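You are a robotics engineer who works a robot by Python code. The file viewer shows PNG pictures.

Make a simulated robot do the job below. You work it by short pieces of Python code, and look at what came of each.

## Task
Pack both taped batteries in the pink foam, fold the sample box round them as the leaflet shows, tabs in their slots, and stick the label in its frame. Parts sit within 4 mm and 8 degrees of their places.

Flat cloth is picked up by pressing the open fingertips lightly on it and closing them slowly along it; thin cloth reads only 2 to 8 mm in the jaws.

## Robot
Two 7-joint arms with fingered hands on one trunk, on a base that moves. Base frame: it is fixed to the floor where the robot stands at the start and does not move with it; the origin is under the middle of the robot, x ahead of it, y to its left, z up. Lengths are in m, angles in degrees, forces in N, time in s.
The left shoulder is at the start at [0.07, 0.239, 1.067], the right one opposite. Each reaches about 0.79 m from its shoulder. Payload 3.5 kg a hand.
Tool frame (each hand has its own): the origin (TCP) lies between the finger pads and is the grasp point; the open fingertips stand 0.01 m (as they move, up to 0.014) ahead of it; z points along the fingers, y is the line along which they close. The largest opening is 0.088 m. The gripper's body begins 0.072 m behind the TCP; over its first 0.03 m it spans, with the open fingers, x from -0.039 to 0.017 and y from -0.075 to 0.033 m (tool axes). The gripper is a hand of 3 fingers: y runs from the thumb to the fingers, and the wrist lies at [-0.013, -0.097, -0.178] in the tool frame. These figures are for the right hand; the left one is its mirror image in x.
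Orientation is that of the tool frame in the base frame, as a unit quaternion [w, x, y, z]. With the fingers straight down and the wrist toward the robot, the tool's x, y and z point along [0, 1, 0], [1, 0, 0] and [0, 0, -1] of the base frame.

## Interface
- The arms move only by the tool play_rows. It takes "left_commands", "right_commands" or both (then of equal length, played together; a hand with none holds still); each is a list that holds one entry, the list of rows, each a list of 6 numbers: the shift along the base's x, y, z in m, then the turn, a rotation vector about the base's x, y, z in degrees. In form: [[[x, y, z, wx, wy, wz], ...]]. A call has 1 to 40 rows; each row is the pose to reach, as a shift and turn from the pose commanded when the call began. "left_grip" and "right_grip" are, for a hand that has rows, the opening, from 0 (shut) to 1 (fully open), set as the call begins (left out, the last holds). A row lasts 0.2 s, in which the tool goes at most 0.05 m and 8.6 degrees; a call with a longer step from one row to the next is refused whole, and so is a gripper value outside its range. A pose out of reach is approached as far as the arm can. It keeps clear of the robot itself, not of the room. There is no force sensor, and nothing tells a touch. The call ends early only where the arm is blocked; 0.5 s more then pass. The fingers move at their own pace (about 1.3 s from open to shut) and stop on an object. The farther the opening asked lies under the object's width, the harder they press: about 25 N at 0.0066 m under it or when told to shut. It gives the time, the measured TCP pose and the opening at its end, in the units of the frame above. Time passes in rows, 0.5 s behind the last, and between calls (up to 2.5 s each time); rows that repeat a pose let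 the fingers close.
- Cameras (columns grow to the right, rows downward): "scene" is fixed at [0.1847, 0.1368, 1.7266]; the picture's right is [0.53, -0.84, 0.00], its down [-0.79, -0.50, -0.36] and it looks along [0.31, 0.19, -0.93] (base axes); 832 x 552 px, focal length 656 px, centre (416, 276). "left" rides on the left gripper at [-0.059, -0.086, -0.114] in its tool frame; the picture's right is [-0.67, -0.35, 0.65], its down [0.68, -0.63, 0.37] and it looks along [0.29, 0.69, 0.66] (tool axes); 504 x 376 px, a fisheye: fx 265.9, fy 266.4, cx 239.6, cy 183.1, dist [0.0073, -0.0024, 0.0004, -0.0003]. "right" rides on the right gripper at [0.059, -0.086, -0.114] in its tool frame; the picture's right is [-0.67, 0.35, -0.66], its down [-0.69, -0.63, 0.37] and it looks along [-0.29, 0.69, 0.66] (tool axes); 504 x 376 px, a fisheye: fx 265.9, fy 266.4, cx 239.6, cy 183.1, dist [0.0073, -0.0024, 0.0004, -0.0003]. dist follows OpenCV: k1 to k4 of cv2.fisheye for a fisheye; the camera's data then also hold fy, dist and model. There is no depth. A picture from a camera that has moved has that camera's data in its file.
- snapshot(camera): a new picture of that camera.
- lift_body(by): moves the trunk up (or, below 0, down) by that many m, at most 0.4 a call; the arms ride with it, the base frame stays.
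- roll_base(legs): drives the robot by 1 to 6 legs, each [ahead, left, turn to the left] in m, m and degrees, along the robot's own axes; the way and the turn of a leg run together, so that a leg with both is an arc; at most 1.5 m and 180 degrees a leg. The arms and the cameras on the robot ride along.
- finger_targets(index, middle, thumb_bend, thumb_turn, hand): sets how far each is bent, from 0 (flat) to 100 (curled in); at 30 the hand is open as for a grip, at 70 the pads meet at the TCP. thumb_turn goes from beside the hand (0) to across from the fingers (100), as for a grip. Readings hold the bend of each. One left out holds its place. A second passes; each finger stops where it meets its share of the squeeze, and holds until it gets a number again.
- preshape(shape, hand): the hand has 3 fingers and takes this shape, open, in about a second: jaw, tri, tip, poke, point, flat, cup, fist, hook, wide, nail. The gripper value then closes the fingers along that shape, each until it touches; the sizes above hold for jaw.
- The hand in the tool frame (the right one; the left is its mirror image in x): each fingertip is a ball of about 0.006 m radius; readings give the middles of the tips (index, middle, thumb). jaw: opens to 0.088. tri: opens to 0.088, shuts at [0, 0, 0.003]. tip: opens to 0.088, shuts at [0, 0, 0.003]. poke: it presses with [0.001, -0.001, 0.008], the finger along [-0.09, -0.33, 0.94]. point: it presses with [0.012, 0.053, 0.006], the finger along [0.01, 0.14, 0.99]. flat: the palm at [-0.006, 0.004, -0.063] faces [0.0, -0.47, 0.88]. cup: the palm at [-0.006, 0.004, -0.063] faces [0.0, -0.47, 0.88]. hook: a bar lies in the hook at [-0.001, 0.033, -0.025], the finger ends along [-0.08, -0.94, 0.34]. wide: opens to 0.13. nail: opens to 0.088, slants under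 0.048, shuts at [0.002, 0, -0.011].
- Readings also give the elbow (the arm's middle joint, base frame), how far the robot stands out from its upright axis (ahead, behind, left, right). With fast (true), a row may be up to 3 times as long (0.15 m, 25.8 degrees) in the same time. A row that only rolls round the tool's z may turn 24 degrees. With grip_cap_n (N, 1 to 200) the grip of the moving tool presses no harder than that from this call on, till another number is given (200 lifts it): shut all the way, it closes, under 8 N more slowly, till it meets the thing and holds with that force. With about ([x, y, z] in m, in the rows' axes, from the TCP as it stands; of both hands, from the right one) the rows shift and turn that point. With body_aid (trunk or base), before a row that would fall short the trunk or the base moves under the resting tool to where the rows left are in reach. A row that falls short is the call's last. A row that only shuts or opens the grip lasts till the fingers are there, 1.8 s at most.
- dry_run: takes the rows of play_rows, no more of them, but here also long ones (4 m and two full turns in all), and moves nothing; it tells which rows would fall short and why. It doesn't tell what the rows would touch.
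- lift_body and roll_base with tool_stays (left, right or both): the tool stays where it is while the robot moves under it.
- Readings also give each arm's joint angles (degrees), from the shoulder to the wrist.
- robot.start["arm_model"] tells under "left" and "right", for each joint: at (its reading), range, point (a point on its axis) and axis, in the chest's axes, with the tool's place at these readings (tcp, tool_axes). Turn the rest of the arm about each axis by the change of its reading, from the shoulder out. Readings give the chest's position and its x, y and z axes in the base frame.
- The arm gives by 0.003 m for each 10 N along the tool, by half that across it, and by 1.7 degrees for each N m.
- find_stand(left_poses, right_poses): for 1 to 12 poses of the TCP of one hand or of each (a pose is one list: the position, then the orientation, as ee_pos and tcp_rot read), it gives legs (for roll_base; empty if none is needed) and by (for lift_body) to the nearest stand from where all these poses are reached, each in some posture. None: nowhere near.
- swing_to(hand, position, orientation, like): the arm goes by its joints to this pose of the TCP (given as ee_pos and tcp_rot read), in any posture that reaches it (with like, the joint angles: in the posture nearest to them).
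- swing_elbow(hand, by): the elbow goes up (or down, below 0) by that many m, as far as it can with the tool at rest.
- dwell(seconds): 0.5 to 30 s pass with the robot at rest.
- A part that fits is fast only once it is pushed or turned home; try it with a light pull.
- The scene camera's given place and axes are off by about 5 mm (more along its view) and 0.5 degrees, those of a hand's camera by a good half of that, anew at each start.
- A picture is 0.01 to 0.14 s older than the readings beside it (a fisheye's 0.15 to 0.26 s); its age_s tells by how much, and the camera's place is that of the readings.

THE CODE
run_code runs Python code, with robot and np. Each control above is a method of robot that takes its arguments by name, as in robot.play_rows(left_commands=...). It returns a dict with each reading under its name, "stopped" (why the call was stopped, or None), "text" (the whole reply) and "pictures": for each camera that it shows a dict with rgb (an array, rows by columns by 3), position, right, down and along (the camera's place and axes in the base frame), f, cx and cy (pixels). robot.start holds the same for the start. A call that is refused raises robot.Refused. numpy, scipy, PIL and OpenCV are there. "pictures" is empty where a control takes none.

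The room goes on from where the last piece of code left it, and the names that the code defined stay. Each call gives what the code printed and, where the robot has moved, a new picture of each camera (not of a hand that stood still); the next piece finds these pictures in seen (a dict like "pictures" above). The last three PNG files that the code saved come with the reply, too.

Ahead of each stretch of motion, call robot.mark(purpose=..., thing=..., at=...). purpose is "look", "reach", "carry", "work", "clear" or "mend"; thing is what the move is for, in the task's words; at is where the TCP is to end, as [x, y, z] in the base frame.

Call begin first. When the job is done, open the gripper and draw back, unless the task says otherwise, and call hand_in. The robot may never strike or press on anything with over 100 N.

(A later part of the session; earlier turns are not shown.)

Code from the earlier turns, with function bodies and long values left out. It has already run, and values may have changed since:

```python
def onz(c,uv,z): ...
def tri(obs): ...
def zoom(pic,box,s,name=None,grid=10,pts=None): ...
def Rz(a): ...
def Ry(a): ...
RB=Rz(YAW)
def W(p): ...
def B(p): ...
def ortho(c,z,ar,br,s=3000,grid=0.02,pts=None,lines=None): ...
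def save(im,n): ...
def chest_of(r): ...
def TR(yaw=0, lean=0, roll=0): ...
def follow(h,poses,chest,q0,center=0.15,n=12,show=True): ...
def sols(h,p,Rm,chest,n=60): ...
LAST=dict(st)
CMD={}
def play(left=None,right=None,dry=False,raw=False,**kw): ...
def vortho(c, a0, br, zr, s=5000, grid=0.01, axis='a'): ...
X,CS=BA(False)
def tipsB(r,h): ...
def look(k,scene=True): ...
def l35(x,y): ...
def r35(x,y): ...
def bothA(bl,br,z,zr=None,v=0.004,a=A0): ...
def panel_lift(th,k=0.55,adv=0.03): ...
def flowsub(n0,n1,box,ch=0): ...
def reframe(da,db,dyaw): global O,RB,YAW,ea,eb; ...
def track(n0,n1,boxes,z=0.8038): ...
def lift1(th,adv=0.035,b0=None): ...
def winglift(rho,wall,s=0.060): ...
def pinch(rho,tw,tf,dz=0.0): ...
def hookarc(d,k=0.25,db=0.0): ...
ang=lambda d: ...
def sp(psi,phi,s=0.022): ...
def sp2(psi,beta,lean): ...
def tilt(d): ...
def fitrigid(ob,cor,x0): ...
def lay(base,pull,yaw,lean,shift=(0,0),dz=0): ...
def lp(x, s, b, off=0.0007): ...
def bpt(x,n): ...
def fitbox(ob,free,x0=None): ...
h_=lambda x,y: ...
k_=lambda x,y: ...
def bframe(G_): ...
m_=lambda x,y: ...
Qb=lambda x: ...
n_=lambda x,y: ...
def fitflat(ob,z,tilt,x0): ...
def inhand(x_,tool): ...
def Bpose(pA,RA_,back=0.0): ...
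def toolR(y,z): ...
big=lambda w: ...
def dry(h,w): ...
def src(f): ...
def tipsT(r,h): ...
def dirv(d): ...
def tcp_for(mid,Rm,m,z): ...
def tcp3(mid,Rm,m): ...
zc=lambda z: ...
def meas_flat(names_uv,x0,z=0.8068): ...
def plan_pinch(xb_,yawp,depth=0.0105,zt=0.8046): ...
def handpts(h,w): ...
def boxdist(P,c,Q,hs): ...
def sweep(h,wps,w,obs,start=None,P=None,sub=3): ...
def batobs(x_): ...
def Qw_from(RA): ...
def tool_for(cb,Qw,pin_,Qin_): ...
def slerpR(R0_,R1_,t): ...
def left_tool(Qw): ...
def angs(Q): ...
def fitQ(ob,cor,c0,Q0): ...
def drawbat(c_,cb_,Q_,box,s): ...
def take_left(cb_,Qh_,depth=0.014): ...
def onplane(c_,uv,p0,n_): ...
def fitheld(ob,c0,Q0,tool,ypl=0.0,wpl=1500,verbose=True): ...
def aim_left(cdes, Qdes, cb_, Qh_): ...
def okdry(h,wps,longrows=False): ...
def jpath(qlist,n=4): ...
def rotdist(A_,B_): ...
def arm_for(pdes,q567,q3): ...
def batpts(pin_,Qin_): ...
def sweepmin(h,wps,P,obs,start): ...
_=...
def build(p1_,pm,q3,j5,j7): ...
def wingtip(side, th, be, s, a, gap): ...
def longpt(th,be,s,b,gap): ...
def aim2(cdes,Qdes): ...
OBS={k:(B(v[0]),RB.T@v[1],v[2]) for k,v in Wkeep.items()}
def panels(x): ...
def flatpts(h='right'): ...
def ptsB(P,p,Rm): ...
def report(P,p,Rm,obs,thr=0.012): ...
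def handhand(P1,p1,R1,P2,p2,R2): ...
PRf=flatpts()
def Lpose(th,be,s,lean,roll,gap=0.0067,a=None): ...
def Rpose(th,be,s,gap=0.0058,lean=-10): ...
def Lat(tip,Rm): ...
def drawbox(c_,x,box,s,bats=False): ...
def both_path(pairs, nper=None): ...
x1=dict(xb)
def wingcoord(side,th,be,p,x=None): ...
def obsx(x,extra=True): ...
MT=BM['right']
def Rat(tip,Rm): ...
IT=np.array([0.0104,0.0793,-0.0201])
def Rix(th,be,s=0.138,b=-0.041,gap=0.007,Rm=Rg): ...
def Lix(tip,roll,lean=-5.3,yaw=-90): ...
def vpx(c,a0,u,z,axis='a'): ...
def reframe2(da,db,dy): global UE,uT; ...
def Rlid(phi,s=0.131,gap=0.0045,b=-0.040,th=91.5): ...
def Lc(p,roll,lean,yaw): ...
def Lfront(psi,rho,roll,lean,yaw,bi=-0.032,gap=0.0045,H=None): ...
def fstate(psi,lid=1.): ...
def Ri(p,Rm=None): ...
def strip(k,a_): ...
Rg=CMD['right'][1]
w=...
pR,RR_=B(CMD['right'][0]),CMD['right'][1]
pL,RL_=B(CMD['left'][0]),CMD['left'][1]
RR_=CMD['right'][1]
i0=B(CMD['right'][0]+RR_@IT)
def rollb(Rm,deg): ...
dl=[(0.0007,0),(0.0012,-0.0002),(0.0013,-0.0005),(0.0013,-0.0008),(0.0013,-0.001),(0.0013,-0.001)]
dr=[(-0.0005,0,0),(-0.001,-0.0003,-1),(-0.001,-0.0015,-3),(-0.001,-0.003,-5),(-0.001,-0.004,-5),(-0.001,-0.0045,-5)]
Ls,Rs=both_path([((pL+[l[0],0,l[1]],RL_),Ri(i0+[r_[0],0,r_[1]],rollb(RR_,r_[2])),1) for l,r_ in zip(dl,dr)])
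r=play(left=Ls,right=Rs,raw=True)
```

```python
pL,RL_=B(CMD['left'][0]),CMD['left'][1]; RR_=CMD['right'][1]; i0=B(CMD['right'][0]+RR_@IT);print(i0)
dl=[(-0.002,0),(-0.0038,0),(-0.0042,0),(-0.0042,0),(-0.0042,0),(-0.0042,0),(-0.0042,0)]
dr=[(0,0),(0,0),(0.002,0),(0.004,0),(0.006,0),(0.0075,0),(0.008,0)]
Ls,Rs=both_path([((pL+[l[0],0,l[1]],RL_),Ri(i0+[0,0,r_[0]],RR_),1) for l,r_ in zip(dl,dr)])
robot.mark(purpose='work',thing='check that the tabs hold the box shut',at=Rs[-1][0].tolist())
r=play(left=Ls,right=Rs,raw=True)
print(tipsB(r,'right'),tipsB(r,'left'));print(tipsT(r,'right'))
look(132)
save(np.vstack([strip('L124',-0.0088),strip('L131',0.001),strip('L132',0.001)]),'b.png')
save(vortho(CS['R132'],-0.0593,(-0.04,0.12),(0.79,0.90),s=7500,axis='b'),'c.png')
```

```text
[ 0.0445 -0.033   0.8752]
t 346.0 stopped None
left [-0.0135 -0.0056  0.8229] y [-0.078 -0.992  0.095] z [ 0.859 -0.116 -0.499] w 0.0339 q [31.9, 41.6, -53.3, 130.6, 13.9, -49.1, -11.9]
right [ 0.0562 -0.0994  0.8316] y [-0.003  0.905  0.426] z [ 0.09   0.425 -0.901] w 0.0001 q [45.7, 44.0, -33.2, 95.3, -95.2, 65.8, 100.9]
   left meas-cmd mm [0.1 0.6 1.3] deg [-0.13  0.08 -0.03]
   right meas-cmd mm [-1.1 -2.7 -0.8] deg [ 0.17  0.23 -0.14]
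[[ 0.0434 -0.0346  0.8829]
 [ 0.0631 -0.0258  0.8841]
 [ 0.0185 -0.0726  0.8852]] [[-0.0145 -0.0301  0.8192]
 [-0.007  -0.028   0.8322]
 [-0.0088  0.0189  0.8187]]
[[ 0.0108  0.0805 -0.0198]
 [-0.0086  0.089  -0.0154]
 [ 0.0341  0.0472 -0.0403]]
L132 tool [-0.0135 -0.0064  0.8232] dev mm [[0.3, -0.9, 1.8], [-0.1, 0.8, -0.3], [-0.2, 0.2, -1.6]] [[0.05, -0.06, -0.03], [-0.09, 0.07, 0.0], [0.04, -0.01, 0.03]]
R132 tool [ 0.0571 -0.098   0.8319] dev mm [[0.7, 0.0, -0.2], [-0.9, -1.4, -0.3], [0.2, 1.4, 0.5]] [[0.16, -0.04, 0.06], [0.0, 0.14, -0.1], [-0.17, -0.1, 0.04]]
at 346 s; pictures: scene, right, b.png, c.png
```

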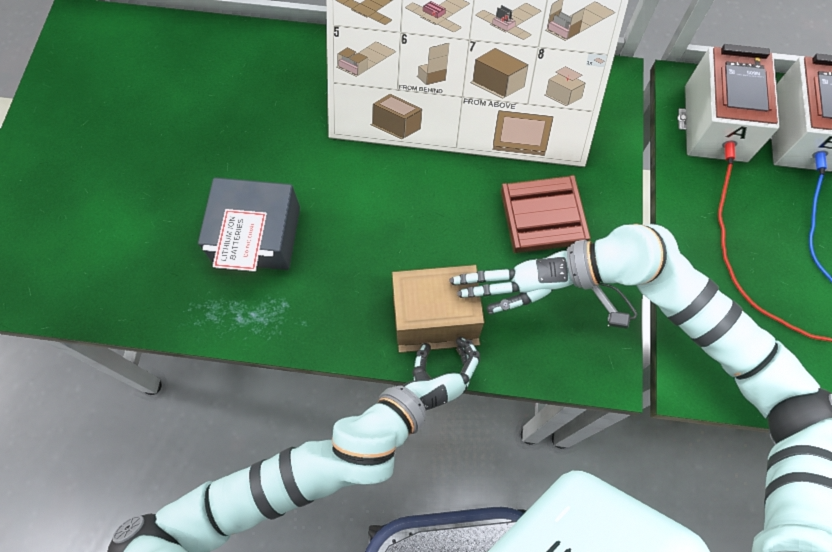

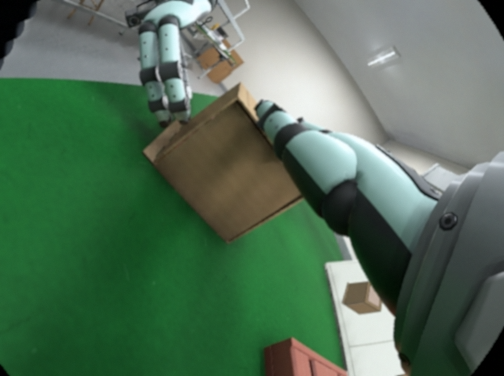

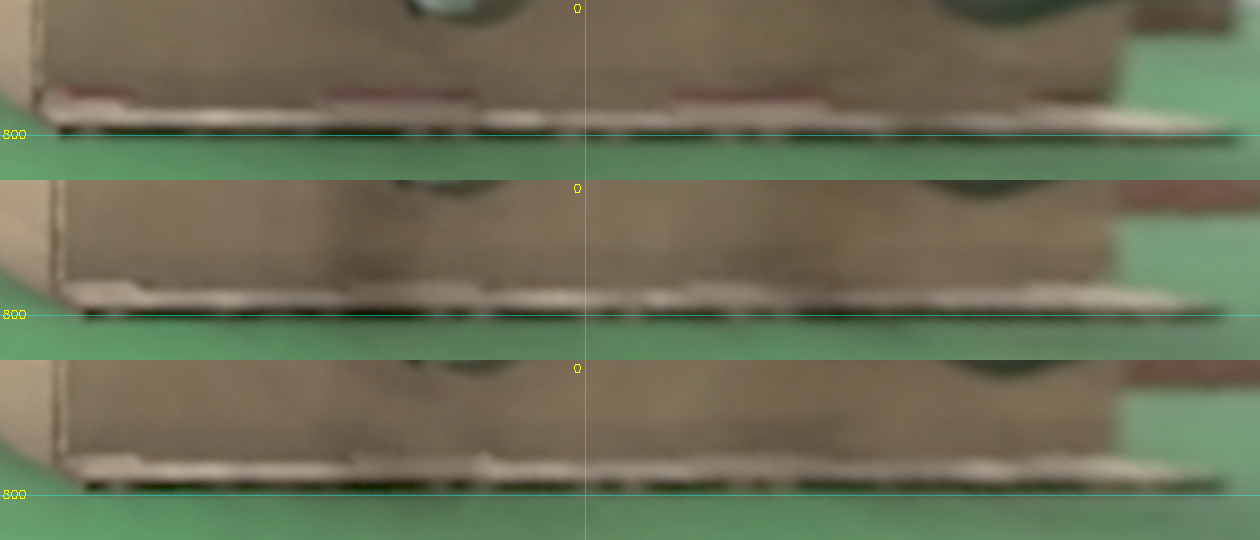

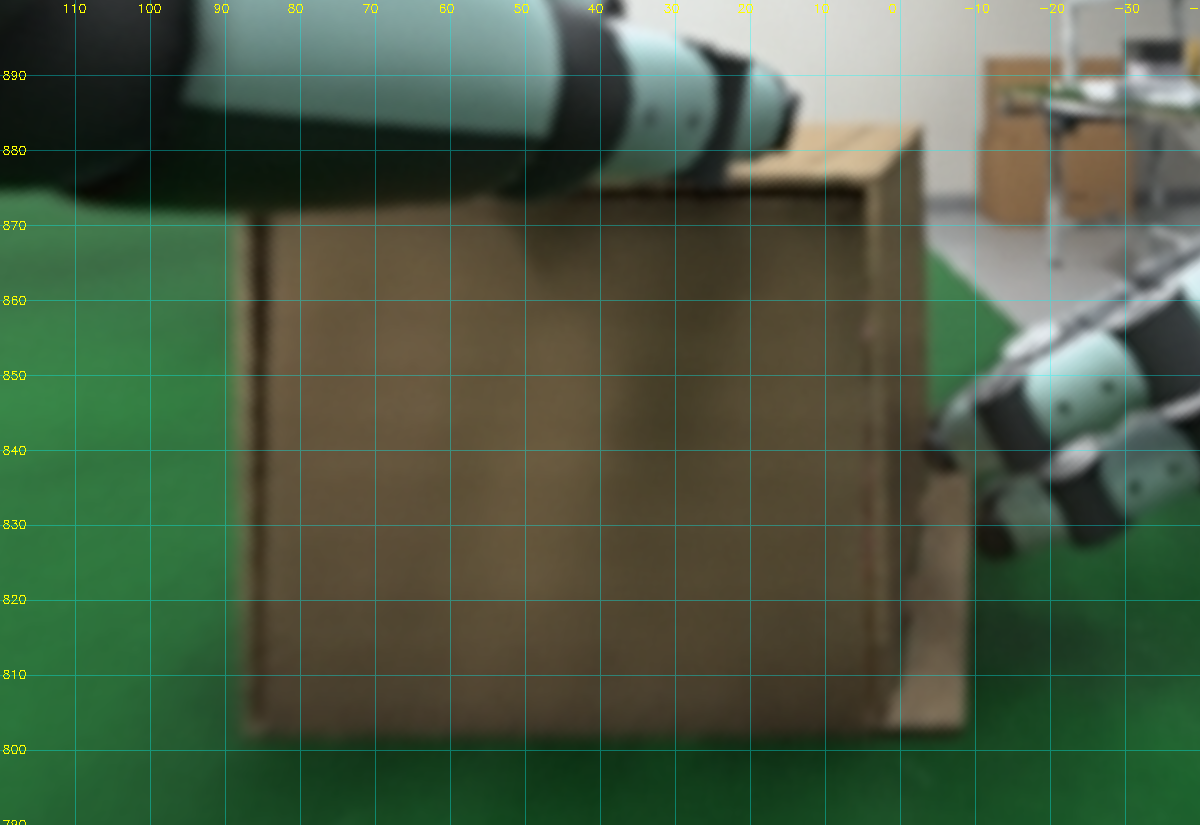

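```python
S=CS['S132']
save(ortho(S,0.876,(0.08,0.28),(0.16,0.36),s=5000,grid=0.01),'a.png')
zoom(S,(190,165,310,285),8,'b.png')
c=CS['R115'];zoom(c,(195,10,285,115),9,'c.png')
print([k for k in CS if k[0] in 'LR'][-60:])
```

```text
['L103', 'R103', 'L104', 'R104', 'L105', 'R105', 'L106', 'R106', 'L107', 'R107', 'L108', 'R108', 'L109', 'R109', 'L110', 'R110', 'L111', 'R111', 'L112', 'R112', 'L113', 'R113', 'L114', 'R114', 'L115', 'R115', 'L116', 'R116', 'L117', 'R117', 'L118', 'R118', 'L119', 'R119', 'L120', 'R120', 'L121', 'R121', 'L122', 'R122', 'L123', 'R123', 'L124', 'R124', 'L125', 'R125', 'L126', 'R126', 'L127', 'R127', 'L128', 'R128', 'L129', 'R129', 'L130', 'R130', 'L131', 'R131', 'L132', 'R132']
at 346 s; pictures: a.png, b.png, c.png
```

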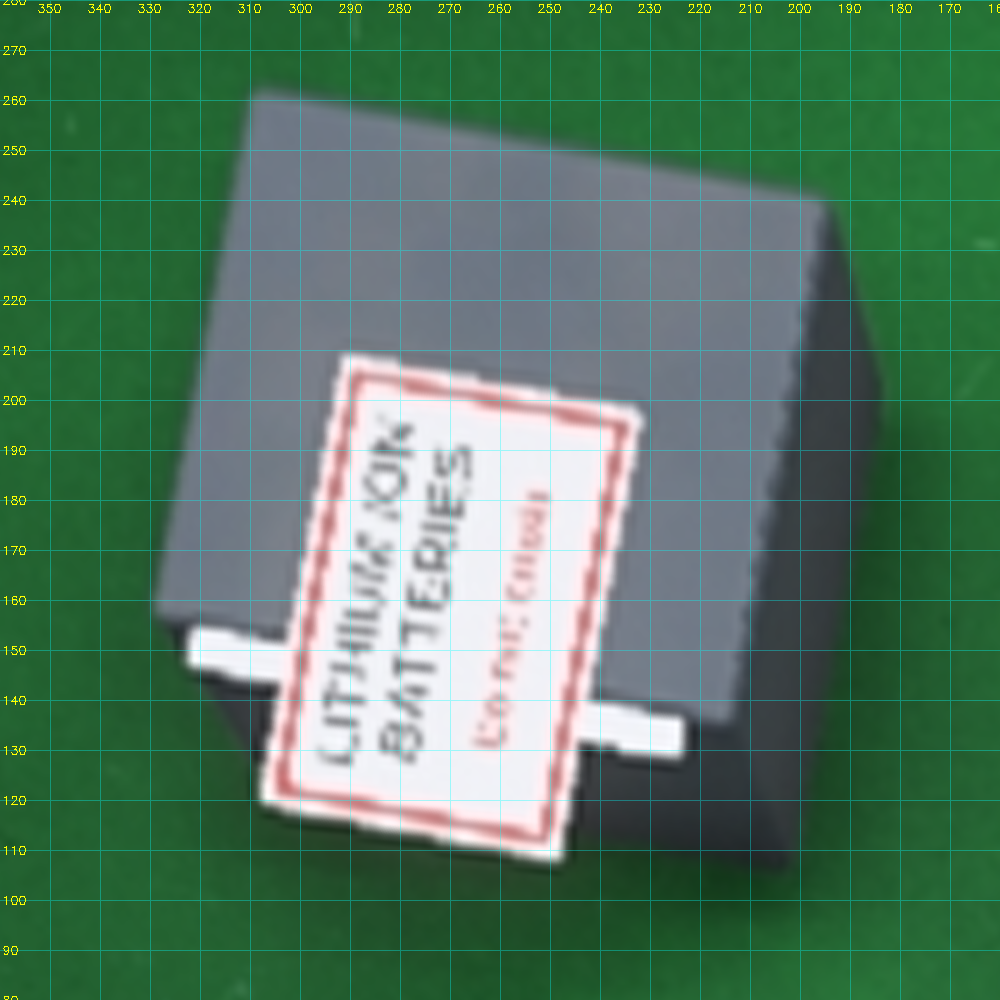

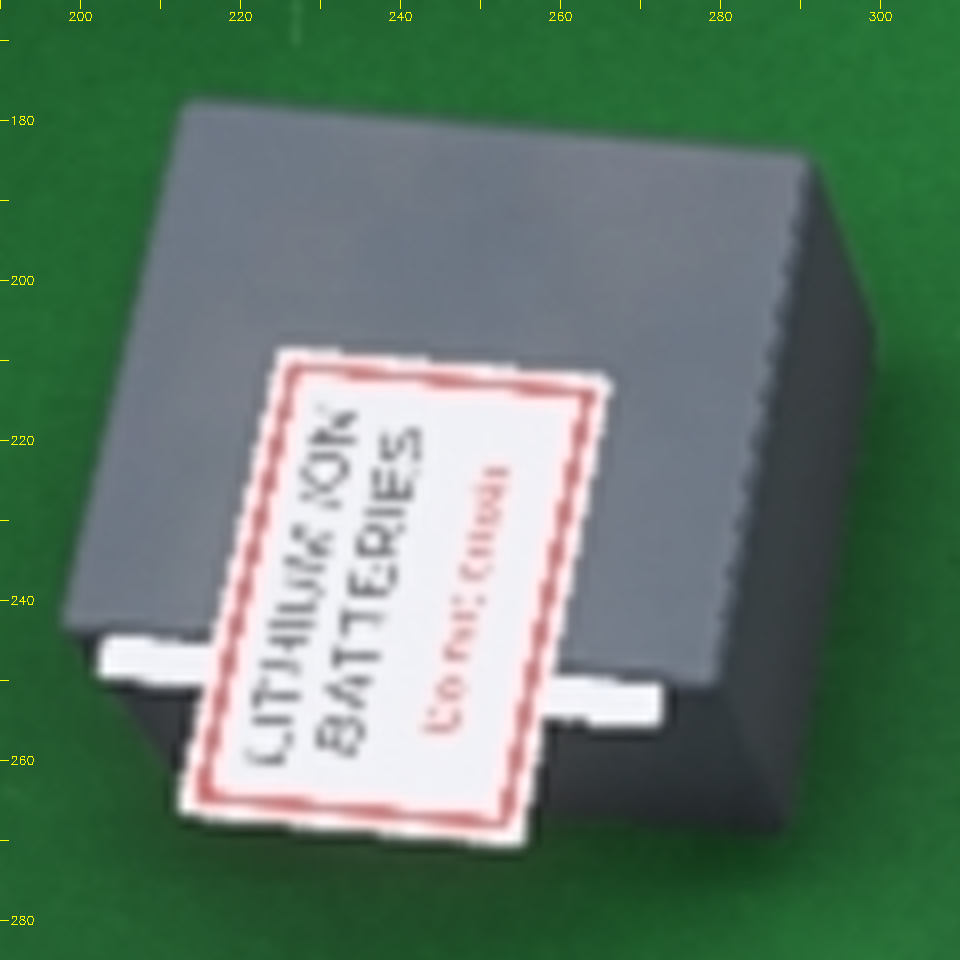

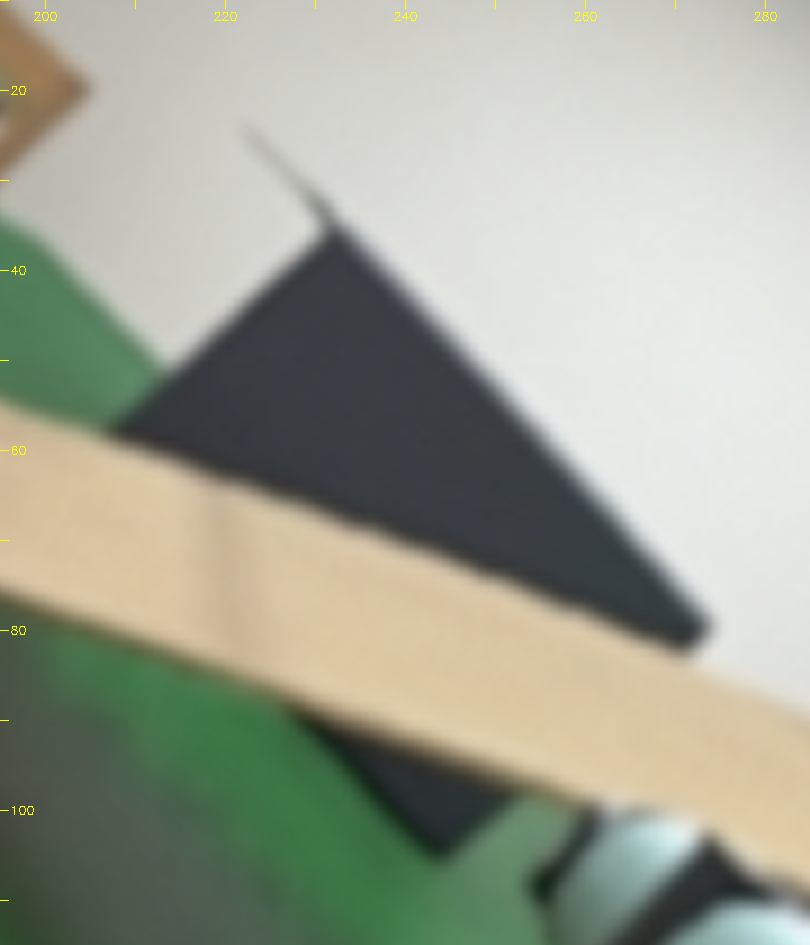

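```python
S=CS['S132'];c=CS['R115']
for nm,u1,u2 in(('top front right',(279.7,250.7),(232.5,35.5)),('top back right',(291.5,184.3),(274,79)),('label fr',(255.5,270.8),(221.5,23.3))):
    o=tri([(S,u1),(c,u2)]);print(nm,o if not isinstance(o,np.ndarray) else B(o), B(o[0]) if isinstance(o,tuple) else '')
print('bottom front right',B(onz(S,(288.3,268.7),0.802)),'bottom back right',B(onz(S,(299.3,206),0.802)), B(onz(c,(243.7,105.7),0.802)))
for z in(0.872,0.876,0.880,0.884): print(z,B(onz(S,(279.7,250.7),z)),B(onz(S,(291.5,184.3),z)))
print(B(S['position']))
```

```text
top front right (array([0.3955, 0.4896, 0.8751]), [array([ 0., -0.]), array([-0., -0.])]) [0.1356 0.2136 0.8751]
top back right (array([0.4895, 0.5369, 0.8772]), [array([-0.1,  0.4]), array([0.3, 0.1])]) [0.239  0.1941 0.8772]
label fr (array([0.3528, 0.4995, 0.8772]), [array([-0. , -0.4]), array([-0.3, -0.1])]) [0.1078 0.2475 0.8772]
bottom front right [0.1371 0.2144 0.802 ] bottom back right [0.2424 0.1946 0.802 ] [0.2475 0.2193 0.802 ]
0.872 [0.137  0.2142 0.872 ] [0.2425 0.1948 0.872 ]
0.876 [0.1352 0.2134 0.876 ] [0.2403 0.1941 0.876 ]
0.88 [0.1334 0.2127 0.88  ] [0.238  0.1935 0.88  ]
0.884 [0.1316 0.212  0.884 ] [0.2357 0.1929 0.884 ]
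[-0.2466  0.0586  1.7318]
at 346 s; pictures: none, as the robot has not moved
```

```python
x1.update(back=89,lid=91.5,front=89.5)
OBS['disp']=(np.array([0.198,0.2615,0.838]),Rz(-10.4),np.array([0.054,0.059,0.037]))
LY=-10.4;ld=Rz(LY)[:,0];LF=np.array([0.1142,0.2778,0.875])   # middle of the label's free edge
Rp=TR(180+LY,90);print((RB.T@Rp).round(3))
ch=chest_of(LAST);q0=[31.9,41.6,-53.3,130.6,13.9,-49.1,-11.9]
RL_=CMD['left'][1]
pre=LF-ld*0.028
wL=[((-0.026,-0.004,0.835),RL_),((-0.027,0.0,0.872),slerpR(RL_,TR(-94,-5,68),1)),((-0.012,0.022,0.905),slerpR(TR(-94,-5,68),Rp,0.08)),((0.02,0.07,0.925),slerpR(TR(-94,-5,68),Rp,0.25)),((0.05,0.14,0.92),slerpR(TR(-94,-5,68),Rp,0.52)),((0.066,0.22,0.895),slerpR(TR(-94,-5,68),Rp,0.8)),(pre-ld*0.012+[0,0,0.002],Rp),(pre,Rp)]
o=obsx(x1);sweep('left',wL,0.036,o)
print(okdry('left',wL)[1])
follow('left',[(W(p),Rm) for p,Rm in wL],ch,q0,n=6);
ppl=np.array([0.044,0.038,0.90]);Rpl=TR(90,75)
follow('left',[(W(LF+ld*0.006),Rp),(W(LF-ld*0.03+[0,0,0.03]),Rp),(W(np.array([0.06,0.16,0.94])),TR(130,82)),(W(ppl),Rpl)],ch,_[-1] if False else [51,76,-68,115,17,-44,-85],n=6);
```

```text
[[-0.181 -0.     0.984]
 [-0.984  0.    -0.181]
 [ 0.    -1.    -0.   ]]
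  wallL      21.2 mm at TCP [0.033 0.101 0.923] pt [-0.007  0.043 -0.029]
  flapL      13.4 mm at TCP [-0.021  0.009  0.885] pt [-0.    -0.024  0.003]
  wallR      20.6 mm at TCP [-0.014 -0.006  0.822] pt [ 0.01   0.033 -0.008]
  flapR      17.1 mm at TCP [-0.027 -0.001  0.863] pt [0.009 0.024 0.003]
  back       58.4 mm at TCP [0.033 0.101 0.923] pt [-0.005  0.024  0.003]
  lid        11.2 mm at TCP [-0.021  0.009  0.885] pt [-0.    -0.024  0.003]
  front      1.5 mm at TCP [-0.014 -0.006  0.822] pt [0.009 0.024 0.003]
  table      9.4 mm at TCP [-0.014 -0.006  0.822] pt [-0.    -0.024  0.003]
  rack       161.2 mm at TCP [-0.014 -0.006  0.822] pt [0.009 0.024 0.003]
  disp       49.9 mm at TCP [0.087 0.283 0.875] pt [-0.005  0.024  0.003]
every row is in reach
left fingertips at the last pose, as now bent (base frame): [[0.315, 0.521, 0.851], [0.322, 0.508, 0.852], [0.317, 0.516, 0.9]]
left [-0.026 -0.004  0.835] [ 31.  42. -53. 134.  15. -52. -12.] err 0.0000 worst 0.0000 elbow [-0.25  0.38  0.88] w [-0.21  0.3   0.88]
left [-0.027  0.     0.872] [ 28.  41. -50. 138.   9. -54. -14.] err 0.0001 worst 0.0001 elbow [-0.26  0.38  0.87] w [-0.22  0.29  0.88]
left [-0.012  0.022  0.905] [ 36.  48. -48. 142.  22. -60. -16.] err 0.0001 worst 0.0001 elbow [-0.23  0.4   0.91] w [-0.19  0.31  0.92]
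left [0.02  0.07  0.925] [ 46.  62. -47. 141.  36. -58. -27.] err 0.0001 worst 0.0001 elbow [-0.21  0.44  0.98] w [-0.17  0.36  0.99]
left [0.05 0.14 0.92] [ 52.  76. -53. 138.  43. -54. -50.] err 0.0000 worst 0.0001 elbow [-0.22  0.47  1.05] w [-0.17  0.39  1.04]
left [0.066 0.22  0.895] [ 50.  85. -58. 134.  37. -51. -73.] err 0.0000 worst 0.0000 elbow [-0.25  0.49  1.08] w [-0.19  0.43  1.05]
left [0.0749 0.285  0.877 ] [ 45.  90. -60. 129.  25. -46. -85.] err 0.0000 worst 0.0000 elbow [-0.28  0.5   1.1 ] w [-0.21  0.45  1.05]
left [0.0867 0.2829 0.875 ] [ 46.  88. -60. 126.  27. -46. -87.] err 0.0000 worst 0.0000 elbow [-0.27  0.5   1.09] w [-0.2   0.45  1.05]
left [0.1201 0.2767 0.875 ] [ 57.  84. -69. 120.  29. -45. -88.] err 0.0002 worst 0.0002 elbow [-0.24  0.48  1.09] w [-0.17  0.44  1.05]
left [0.0847 0.2832 0.905 ] [ 55.  93. -66. 130.  31. -46. -86.] err 0.0001 worst 0.0001 elbow [-0.27  0.5   1.12] w [-0.2   0.45  1.08]
left [0.06 0.16 0.94] [  81.   90.  -81.  127.   90.  -31. -163.] err 0.0000 worst 0.0002 elbow [-0.24  0.48  1.15] w [-0.16  0.43  1.12]
left [0.044 0.038 0.9  ] [  44.   19.   -5.  105.  118. -140. -171.] err 0.0001 worst 0.0002 elbow [-0.18  0.27  0.87] w [-0.1   0.25  0.91]
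at 346 s; pictures: scene
```

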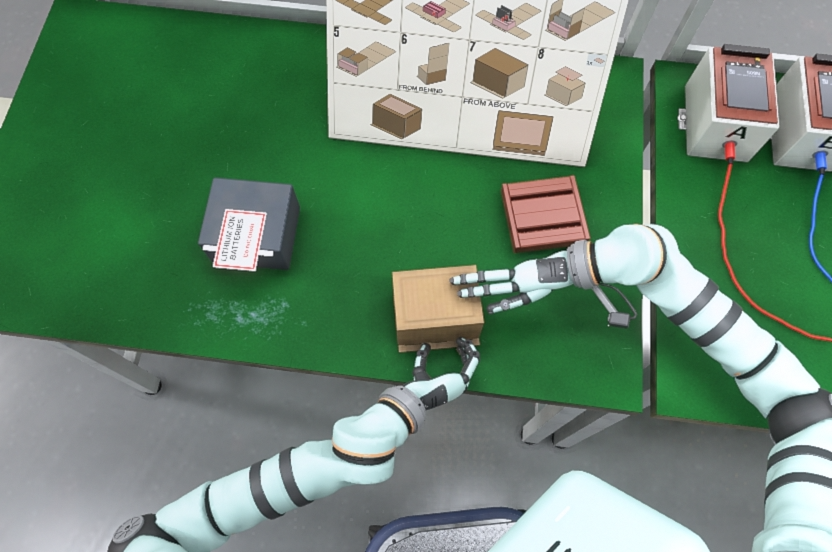

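```python
for le,z in((75,0.90),(90,0.90)):
    print(le);sols('left',W(np.array([0.044,0.038,z])),TR(90,le),ch)
print('mid');sols('left',W(np.array([0.06,0.16,0.92])),TR(130,85),ch)
print('pick');sols('left',W(LF+ld*0.006),Rp,ch)
qp=[57,84,-69,120,29,-45,-88]
for nm,path in {'A':[(LF-ld*0.03+[0,0,0.02],Rp),((0.06,0.20,0.905),TR(150,90)),((0.045,0.14,0.91),TR(125,88)),((0.044,0.09,0.915),TR(105,84)),((0.044,0.05,0.912),TR(92,78)),((0.044,0.038,0.90),TR(90,75))]}.items():
    print(nm);follow('left',[(W(np.array(p)),Rm) for p,Rm in path],ch,qp,n=8)
```

```text
75
   [  64.   58.  -51.  106. -103.   74.  -58.] margin 37 elbow [-0.15  0.41  1.02] [-0.07  0.35  1.02]
   [ 82.  65. -76. 107. -84.  55. -57.] margin 37 elbow [-0.14  0.41  1.1 ] [-0.07  0.35  1.08]
   [ 100.   65. -100.  107.  -63.   41.  -63.] margin 36 elbow [-0.13  0.39  1.16] [-0.06  0.34  1.12]
   [ 91.  66. -88. 107. 131. -48. 146.] margin 26 elbow [-0.13  0.4   1.13] [-0.06  0.34  1.1 ]
   [ 71.  62. -61. 107. 121. -66. 159.] margin 13 elbow [-0.14  0.41  1.06] [-0.07  0.35  1.05]
   [ 131.  -21.  146.  106.  -33. -118.   72.] margin 1 elbow [-0.14 -0.01  1.16] [-0.07  0.04  1.13]
90
   [ 49.  53. -37. 104. -97.  72. -70.] margin 40 elbow [-0.18  0.41  0.96] [-0.1   0.36  0.97]
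   [ 62.  62. -58. 104. -78.  54. -71.] margin 39 elbow [-0.16  0.42  1.03] [-0.09  0.37  1.01]
   [ 89.  67. -95. 105. -40.  36. -88.] margin 39 elbow [-0.14  0.41  1.12] [-0.07  0.36  1.08]
   [ 70.  65. -69. 104. 137. -48. 131.] margin 26 elbow [-0.16  0.43  1.06] [-0.08  0.37  1.04]
   [ 54.  57. -45. 104. 125. -64. 146.] margin 26 elbow [-0.17  0.42  0.99] [-0.09  0.36  0.99]
   [ 118.   56. -137.  104. -138.  -37.   58.] margin 9 elbow [-0.11  0.34  1.22] [-0.04  0.31  1.15]
mid
   [  30.   67.  -20.  124. -123.   62.  -19.] margin 19 elbow [-0.27  0.47  0.99] [-0.19  0.42  1.  ]
   [  66.   88.  -69.  126. -111.   28.    2.] margin 18 elbow [-0.24  0.48  1.12] [-0.17  0.43  1.09]
   [ 121.   83. -136.  125.    6.   -5.  -89.] margin 11 elbow [-0.2   0.44  1.22] [-0.14  0.4   1.16]
   [-57. 137.  44. 118.   8.   0. -89.] margin 9 elbow [-0.22  0.43  1.22] [-0.15  0.39  1.16]
   [-57. 137.  44. 118. -19.   0. -62.] margin 9 elbow [-0.22  0.43  1.22] [-0.15  0.39  1.16]
   [-57. 137.  45. 118. 135.  -0. 145.] margin 8 elbow [-0.22  0.43  1.22] [-0.15  0.39  1.16]
pick
   [  27.   69.  -28.  119.   45.  -56. -117.] margin 25 elbow [-0.28  0.48  0.98] [-0.2   0.43  0.97]
   [ 52.  83. -63. 120.  31. -46. -92.] margin 23 elbow [-0.24  0.49  1.08] [-0.17  0.44  1.04]
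   [ 81.  85. -99. 120.  18. -42. -71.] margin 23 elbow [-0.22  0.47  1.13] [-0.15  0.43  1.08]
   [ 106.  -20.  131.  120.   13. -100.  104.] margin 2 elbow [-0.11  0.03  1.07] [-0.08  0.11  1.03]
   [  42.  -21.   50.  120.   41. -108.  164.] margin 2 elbow [-0.23  0.1   0.85] [-0.16  0.16  0.88]
   [ 29.  -7.  31. 119. 163. 103. -64.] margin 1 elbow [-0.27  0.18  0.81] [-0.19  0.22  0.85]
A
left [0.0847 0.2832 0.895 ] [ 54.  91. -66. 129.  29. -46. -85.] err 0.0001 worst 0.0001 elbow [-0.27  0.5   1.11] w [-0.2   0.45  1.07]
left [0.06  0.2   0.905] [  58.   90.  -69.  133.   32.  -35. -104.] err 0.0000 worst 0.0000 elbow [-0.26  0.49  1.11] w [-0.19  0.43  1.07]
left [0.045 0.14  0.91 ] [  97.   87. -110.  126.   59.   -8. -150.] err 0.0000 worst 0.0002 elbow [-0.21  0.46  1.17] w [-0.15  0.41  1.12]
left [0.044 0.09  0.915] [ 121.   70. -135.  116.    7.   17. -110.] err 0.0002 worst 0.0002 elbow [-0.15  0.4   1.23] w [-0.09  0.36  1.17]
left [0.044 0.05  0.912] [ 115.   65. -121.  108.  -32.   31.  -83.] err 0.0002 worst 0.0002 elbow [-0.13  0.38  1.21] w [-0.06  0.33  1.16]
left [0.044 0.038 0.9  ] [ 110.   63. -114.  107.  -48.   34.  -72.] err 0.0001 worst 0.0001 elbow [-0.12  0.38  1.19] w [-0.05  0.32  1.15]
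at 346 s; pictures: none, as the robot has not moved
```

```python
def carry(le,dz=0):
    return [(LF-ld*0.03+[0,0,0.02],Rp),(np.array((0.07,0.21,0.905+dz)),TR(152,90+le*0.6)),(np.array((0.06,0.15,0.915+dz)),TR(130,90+le)),(np.array((0.05,0.10,0.92+dz)),TR(108,88+le*0.8)),(np.array((0.044,0.06,0.915)),TR(94,82+le*0.2)),(np.array((0.044,0.038,0.90)),TR(90,75))]
for le in(0,10,20,-15):
    print('lean+',le);cw=carry(le)
    follow('left',[(W(np.array(p)),Rm) for p,Rm in cw],ch,qp,n=8)
    dry('left',wL+[(LF+ld*0.006,Rp)]+cw)
```

```text
lean+ 0
left [0.0847 0.2832 0.895 ] [ 54.  91. -66. 129.  29. -46. -85.] err 0.0001 worst 0.0001 elbow [-0.27  0.5   1.11] w [-0.2   0.45  1.07]
left [0.07  0.21  0.905] [  59.   90.  -69.  131.   33.  -35. -103.] err 0.0000 worst 0.0002 elbow [-0.26  0.49  1.11] w [-0.19  0.44  1.07]
left [0.06  0.15  0.915] [  86.   88.  -97.  126.   51.  -12. -138.] err 0.0002 worst 0.0002 elbow [-0.22  0.47  1.15] w [-0.16  0.42  1.1 ]
left [0.05 0.1  0.92] [ 116.   75. -130.  116.    9.   17. -113.] err 0.0002 worst 0.0002 elbow [-0.17  0.42  1.21] w [-0.1   0.38  1.15]
left [0.044 0.06  0.915] [ 110.   69. -117.  109.  -31.   30.  -86.] err 0.0001 worst 0.0001 elbow [-0.14  0.4   1.2 ] w [-0.07  0.35  1.15]
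left [0.044 0.038 0.9  ] [ 110.   63. -114.  107.  -48.   34.  -72.] err 0.0001 worst 0.0001 elbow [-0.12  0.38  1.19] w [-0.05  0.32  1.15]
every row is in reach
left fingertips at the last pose, as now bent (base frame): [[0.432, 0.299, 0.876], [0.42, 0.29, 0.877], [0.435, 0.287, 0.923]]
lean+ 10
left [0.0847 0.2832 0.895 ] [ 54.  91. -66. 129.  29. -46. -85.] err 0.0001 worst 0.0001 elbow [-0.27  0.5   1.11] w [-0.2   0.45  1.07]
left [0.07  0.21  0.905] [ 51.  89. -65. 131.  16. -33. -93.] err 0.0001 worst 0.0001 elbow [-0.26  0.49  1.1 ] w [-0.2   0.44  1.06]
left [0.06  0.15  0.915] [  64.   87.  -77.  125.    7.   -6. -105.] err 0.0000 worst 0.0000 elbow [-0.24  0.48  1.11] w [-0.17  0.43  1.06]
left [0.05 0.1  0.92] [ 87.  81. -98. 116. -19.  19. -94.] err 0.0000 worst 0.0000 elbow [-0.19  0.46  1.14] w [-0.12  0.41  1.09]
left [0.044 0.06  0.915] [ 95.  72. -98. 110. -50.  35. -74.] err 0.0001 worst 0.0001 elbow [-0.15  0.42  1.15] w [-0.08  0.37  1.11]
left [0.044 0.038 0.9  ] [ 98.  66. -98. 107. -66.  42. -62.] err 0.0002 worst 0.0002 elbow [-0.13  0.4   1.15] w [-0.06  0.34  1.12]
every row is in reach
left fingertips at the last pose, as now bent (base frame): [[0.432, 0.299, 0.876], [0.42, 0.29, 0.877], [0.435, 0.287, 0.923]]
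lean+ 20
left [0.0847 0.2832 0.895 ] [ 54.  91. -66. 129.  29. -46. -85.] err 0.0001 worst 0.0001 elbow [-0.27  0.5   1.11] w [-0.2   0.45  1.07]
left [0.07  0.21  0.905] [ 43.  86. -59. 130.   0. -31. -83.] err 0.0000 worst 0.0000 elbow [-0.27  0.5   1.08] w [-0.2   0.44  1.03]
left [0.06  0.15  0.915] [ 37.  79. -51. 121. -26.  -2. -85.] err 0.0000 worst 0.0000 elbow [-0.27  0.49  1.04] w [-0.19  0.44  1.  ]
left [0.05 0.1  0.92] [ 55.  77. -61. 113. -42.  26. -82.] err 0.0000 worst 0.0000 elbow [-0.22  0.47  1.06] w [-0.14  0.42  1.03]
left [0.044 0.06  0.915] [ 76.  71. -75. 109. -67.  44. -66.] err 0.0000 worst 0.0000 elbow [-0.16  0.44  1.1 ] w [-0.09  0.38  1.07]
left [0.044 0.038 0.9  ] [ 84.  65. -79. 107. -81.  53. -58.] err 0.0002 worst 0.0002 elbow [-0.13  0.41  1.11] w [-0.06  0.35  1.09]
every row is in reach
left fingertips at the last pose, as now bent (base frame): [[0.432, 0.299, 0.876], [0.42, 0.29, 0.877], [0.435, 0.287, 0.923]]
lean+ -15
left [0.0847 0.2832 0.895 ] [ 54.  91. -66. 129.  29. -46. -85.] err 0.0001 worst 0.0001 elbow [-0.27  0.5   1.11] w [-0.2   0.45  1.07]
left [0.07  0.21  0.905] [  67.   90.  -72.  130.   57.  -42. -116.] err 0.0000 worst 0.0000 elbow [-0.24  0.49  1.13] w [-0.18  0.43  1.09]
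left [0.06  0.15  0.915] [  77.   85.  -75.  125.   90.  -43. -156.] err 0.0001 worst 0.0001 elbow [-0.22  0.47  1.13] w [-0.14  0.41  1.11]
left [0.05 0.1  0.92] [  40.   45.  -13.  115.  109. -104. -171.] err 0.0001 worst 0.0002 elbow [-0.21  0.4   0.92] w [-0.13  0.35  0.96]
left [0.044 0.06  0.915] [  41.   21.   -1.  108.  119. -136. -171.] err 0.0001 worst 0.0001 elbow [-0.19  0.29  0.87] w [-0.11  0.27  0.91]
left [0.044 0.038 0.9  ] [  44.   19.   -5.  105.  118. -140. -171.] err 0.0002 worst 0.0002 elbow [-0.18  0.27  0.87] w [-0.1   0.25  0.91]
every row is in reach
left fingertips at the last pose, as now bent (base frame): [[0.432, 0.299, 0.876], [0.42, 0.29, 0.877], [0.435, 0.287, 0.923]]
at 346 s; pictures: scene
```

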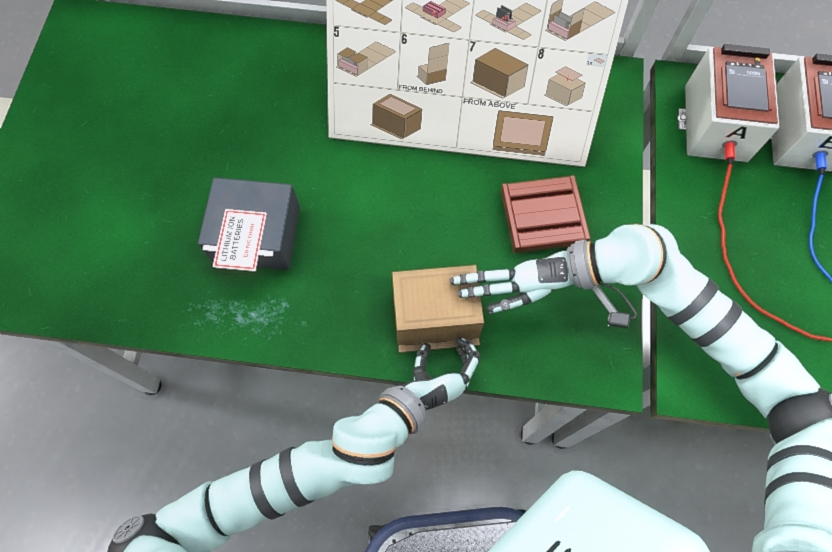

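```python
Rw=TR(90,-10)
RR_=CMD['right'][1];m0=B(CMD['right'][0]+RR_@MT)
wR=[Rat(m0+[0,-0.008,0.008],slerpR(RR_,Rw,0.25)),Rat((0.056,-0.06,0.898),slerpR(RR_,Rw,0.65)),Rat((0.053,-0.08,0.898),Rw)]
wL2=wL+[(pre+ld*0.001,Rp)]
sweep('right',wR,0,{k:v for k,v in obsx(x1).items() if k in('lid','rack')},P=PRf)
r=play(left=wL2,right=wR,dry=True)
if r['text'].startswith('every'):
    robot.mark(purpose='reach',thing='label on the dispenser',at=W(LF+ld*0.006).tolist())
    r=play(left=wL2,right=wR,left_grip=0.32)
    print(tipsB(r,'right'),tipsB(r,'left'))
    look(133)
    save(vortho(CS['R133'],-0.0593,(-0.04,0.12),(0.79,0.90),s=6000,axis='b'),'c.png')
    save(np.hstack([ortho(CS[k],0.875,(0.08,0.23),(0.21,0.33),s=5000,grid=0.01) for k in('L133','S132')]),'a.png')
```

```text
lid        0.9 mm at TCP [ 0.057 -0.097  0.832] pt [-0.009  0.088 -0.016]
  rack       66.7 mm at TCP [ 0.057 -0.097  0.832] pt [-0.027 -0.06  -0.09 ]
21 rows every row is in reach
left fingertips at the last pose, as now bent (base frame): [[0.316, 0.522, 0.851], [0.323, 0.508, 0.852], [0.318, 0.517, 0.9]]
right fingertips at the last pose, as now bent (base frame): [[0.5, 0.187, 0.899], [0.509, 0.206, 0.897], [0.503, 0.144, 0.913]]
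t 350.5 stopped None
left [0.0863 0.2823 0.8749] y [ 0.001  0.001 -1.   ] z [ 0.983 -0.183  0.001] w 0.0269 q [53.6, 89.4, -68.5, 127.2, 24.4, -45.8, -82.9]
right [ 0.0439 -0.1639  0.8669] y [0.001 0.983 0.183] z [-0.001  0.183 -0.983] w 0.0001 q [53.5, 56.7, -36.7, 100.0, -97.8, 78.5, 107.7]
   left meas-cmd mm [-1.4 -0.3 -0.1] deg [ 0.03 -0.08 -0.17]
   right meas-cmd mm [-0.4  0.4  0.2] deg [ 0.56  0.06 -0.07]
[[ 0.0342 -0.0881  0.9022]
 [ 0.0527 -0.0793  0.8983]
 [ 0.0099 -0.1249  0.9152]] [[0.0907 0.2869 0.8554]
 [0.0885 0.2714 0.8548]
 [0.0892 0.2812 0.8962]]
L133 tool [0.0869 0.2818 0.875 ] dev mm [[-0.1, -1.4, 0.1], [-0.6, 0.5, -0.1], [0.7, 0.9, 0.0]] [[-0.02, 0.01, -0.12], [0.02, -0.04, -0.03], [-0.0, 0.03, 0.14]]
R133 tool [ 0.0441 -0.164   0.8669] dev mm [[0.0, 0.2, 0.2], [-0.2, 0.1, 0.0], [0.2, -0.3, -0.2]] [[0.16, -0.03, -0.01], [0.2, 0.04, -0.03], [-0.36, -0.02, 0.04]]
at 351 s; pictures: scene, right, left, c.png, a.png
```

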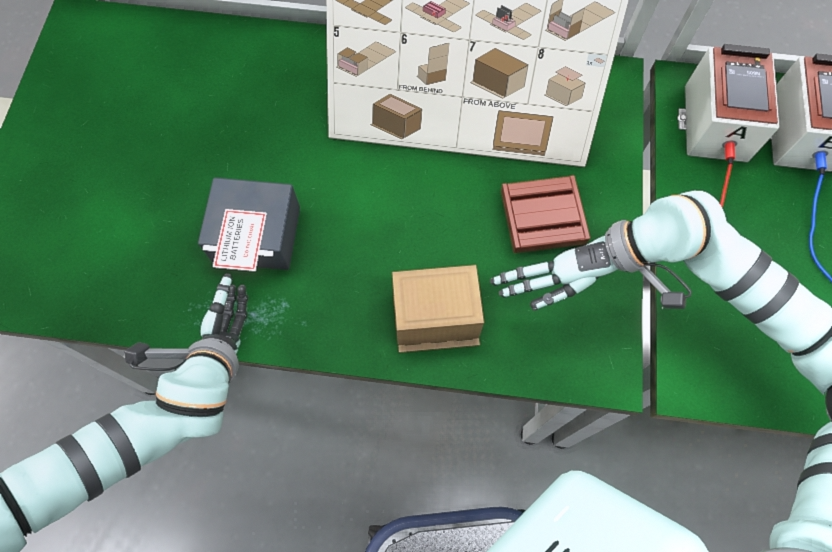

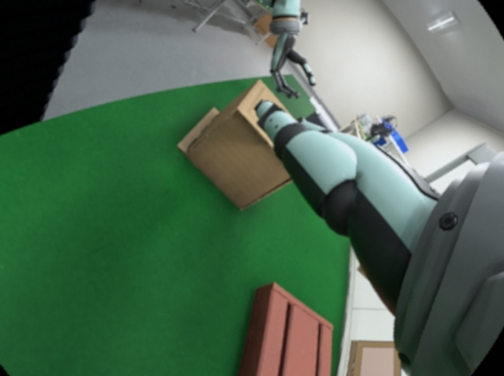

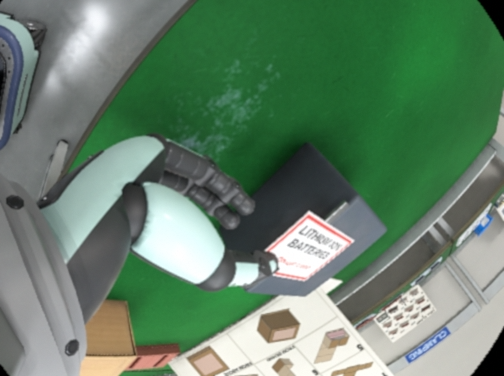

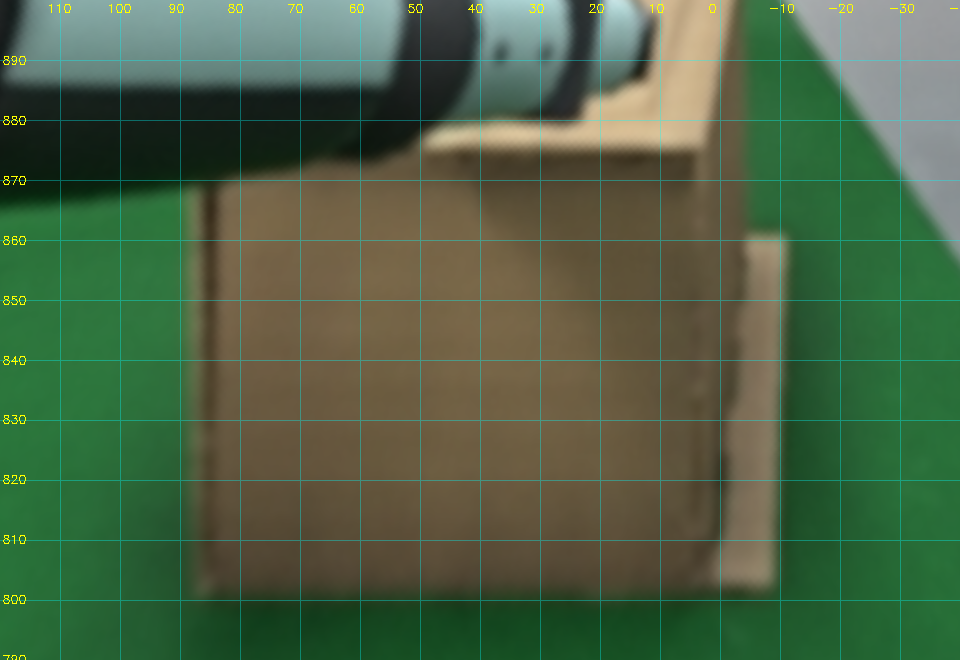

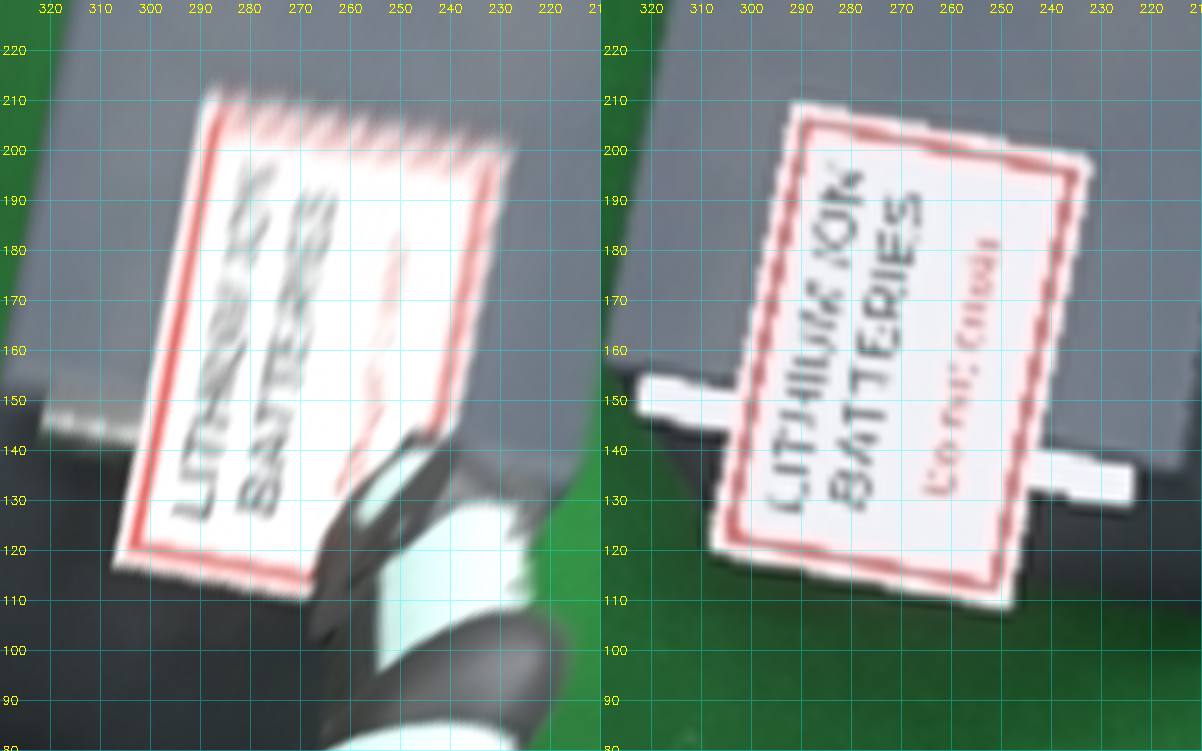

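```python
LF=np.array([0.1135,0.2778,0.874])
pk=LF+ld*0.005
r=play(left=[(LF-ld*0.012,Rp),(LF+ld*0.001,Rp),(pk,Rp)])
look(134)
save(ortho(CS['L134'],0.8745,(0.08,0.23),(0.21,0.33),s=5000,grid=0.01,pts=tipsB(r,'left')),'a.png')
print(tipsB(r,'left'))
c=CS['R134'];save(vortho(c,0.275,(-0.02,0.2),(0.79,0.97),s=5000,axis='b'),'b.png')
```

```text
t 351.4 stopped None
left [0.1187 0.2769 0.8751] y [ 0.  0. -1.] z [ 0.983 -0.183  0.   ] w 0.0269 q [57.6, 84.9, -69.5, 121.4, 28.9, -45.3, -87.3]
right [ 0.0442 -0.164   0.8667] y [0.004 0.983 0.182] z [-0.003  0.182 -0.983] w 0.0001 q [53.5, 56.7, -36.7, 100.0, -97.8, 78.5, 107.7]
   left meas-cmd mm [ 0.3 -0.   1.1] deg [-0.   -0.   -0.12]
L134 tool [0.1191 0.2769 0.8746] dev mm [[1.0, -0.0, 0.1], [-0.4, -0.0, 0.5], [-0.7, 0.0, -0.6]] [[0.01, -0.05, -0.1], [-0.01, 0.02, -0.01], [-0.01, 0.02, 0.11]]
R134 tool [ 0.0443 -0.1641  0.8667] dev mm [[0.1, 0.2, 0.1], [-0.1, 0.1, -0.0], [0.0, -0.3, -0.0]] [[0.18, -0.07, 0.04], [0.15, 0.14, -0.12], [-0.33, -0.07, 0.08]]
[[0.1231 0.2814 0.8556]
 [0.121  0.266  0.855 ]
 [0.1217 0.2757 0.8964]]
at 351 s; pictures: scene, left, a.png, b.png
```

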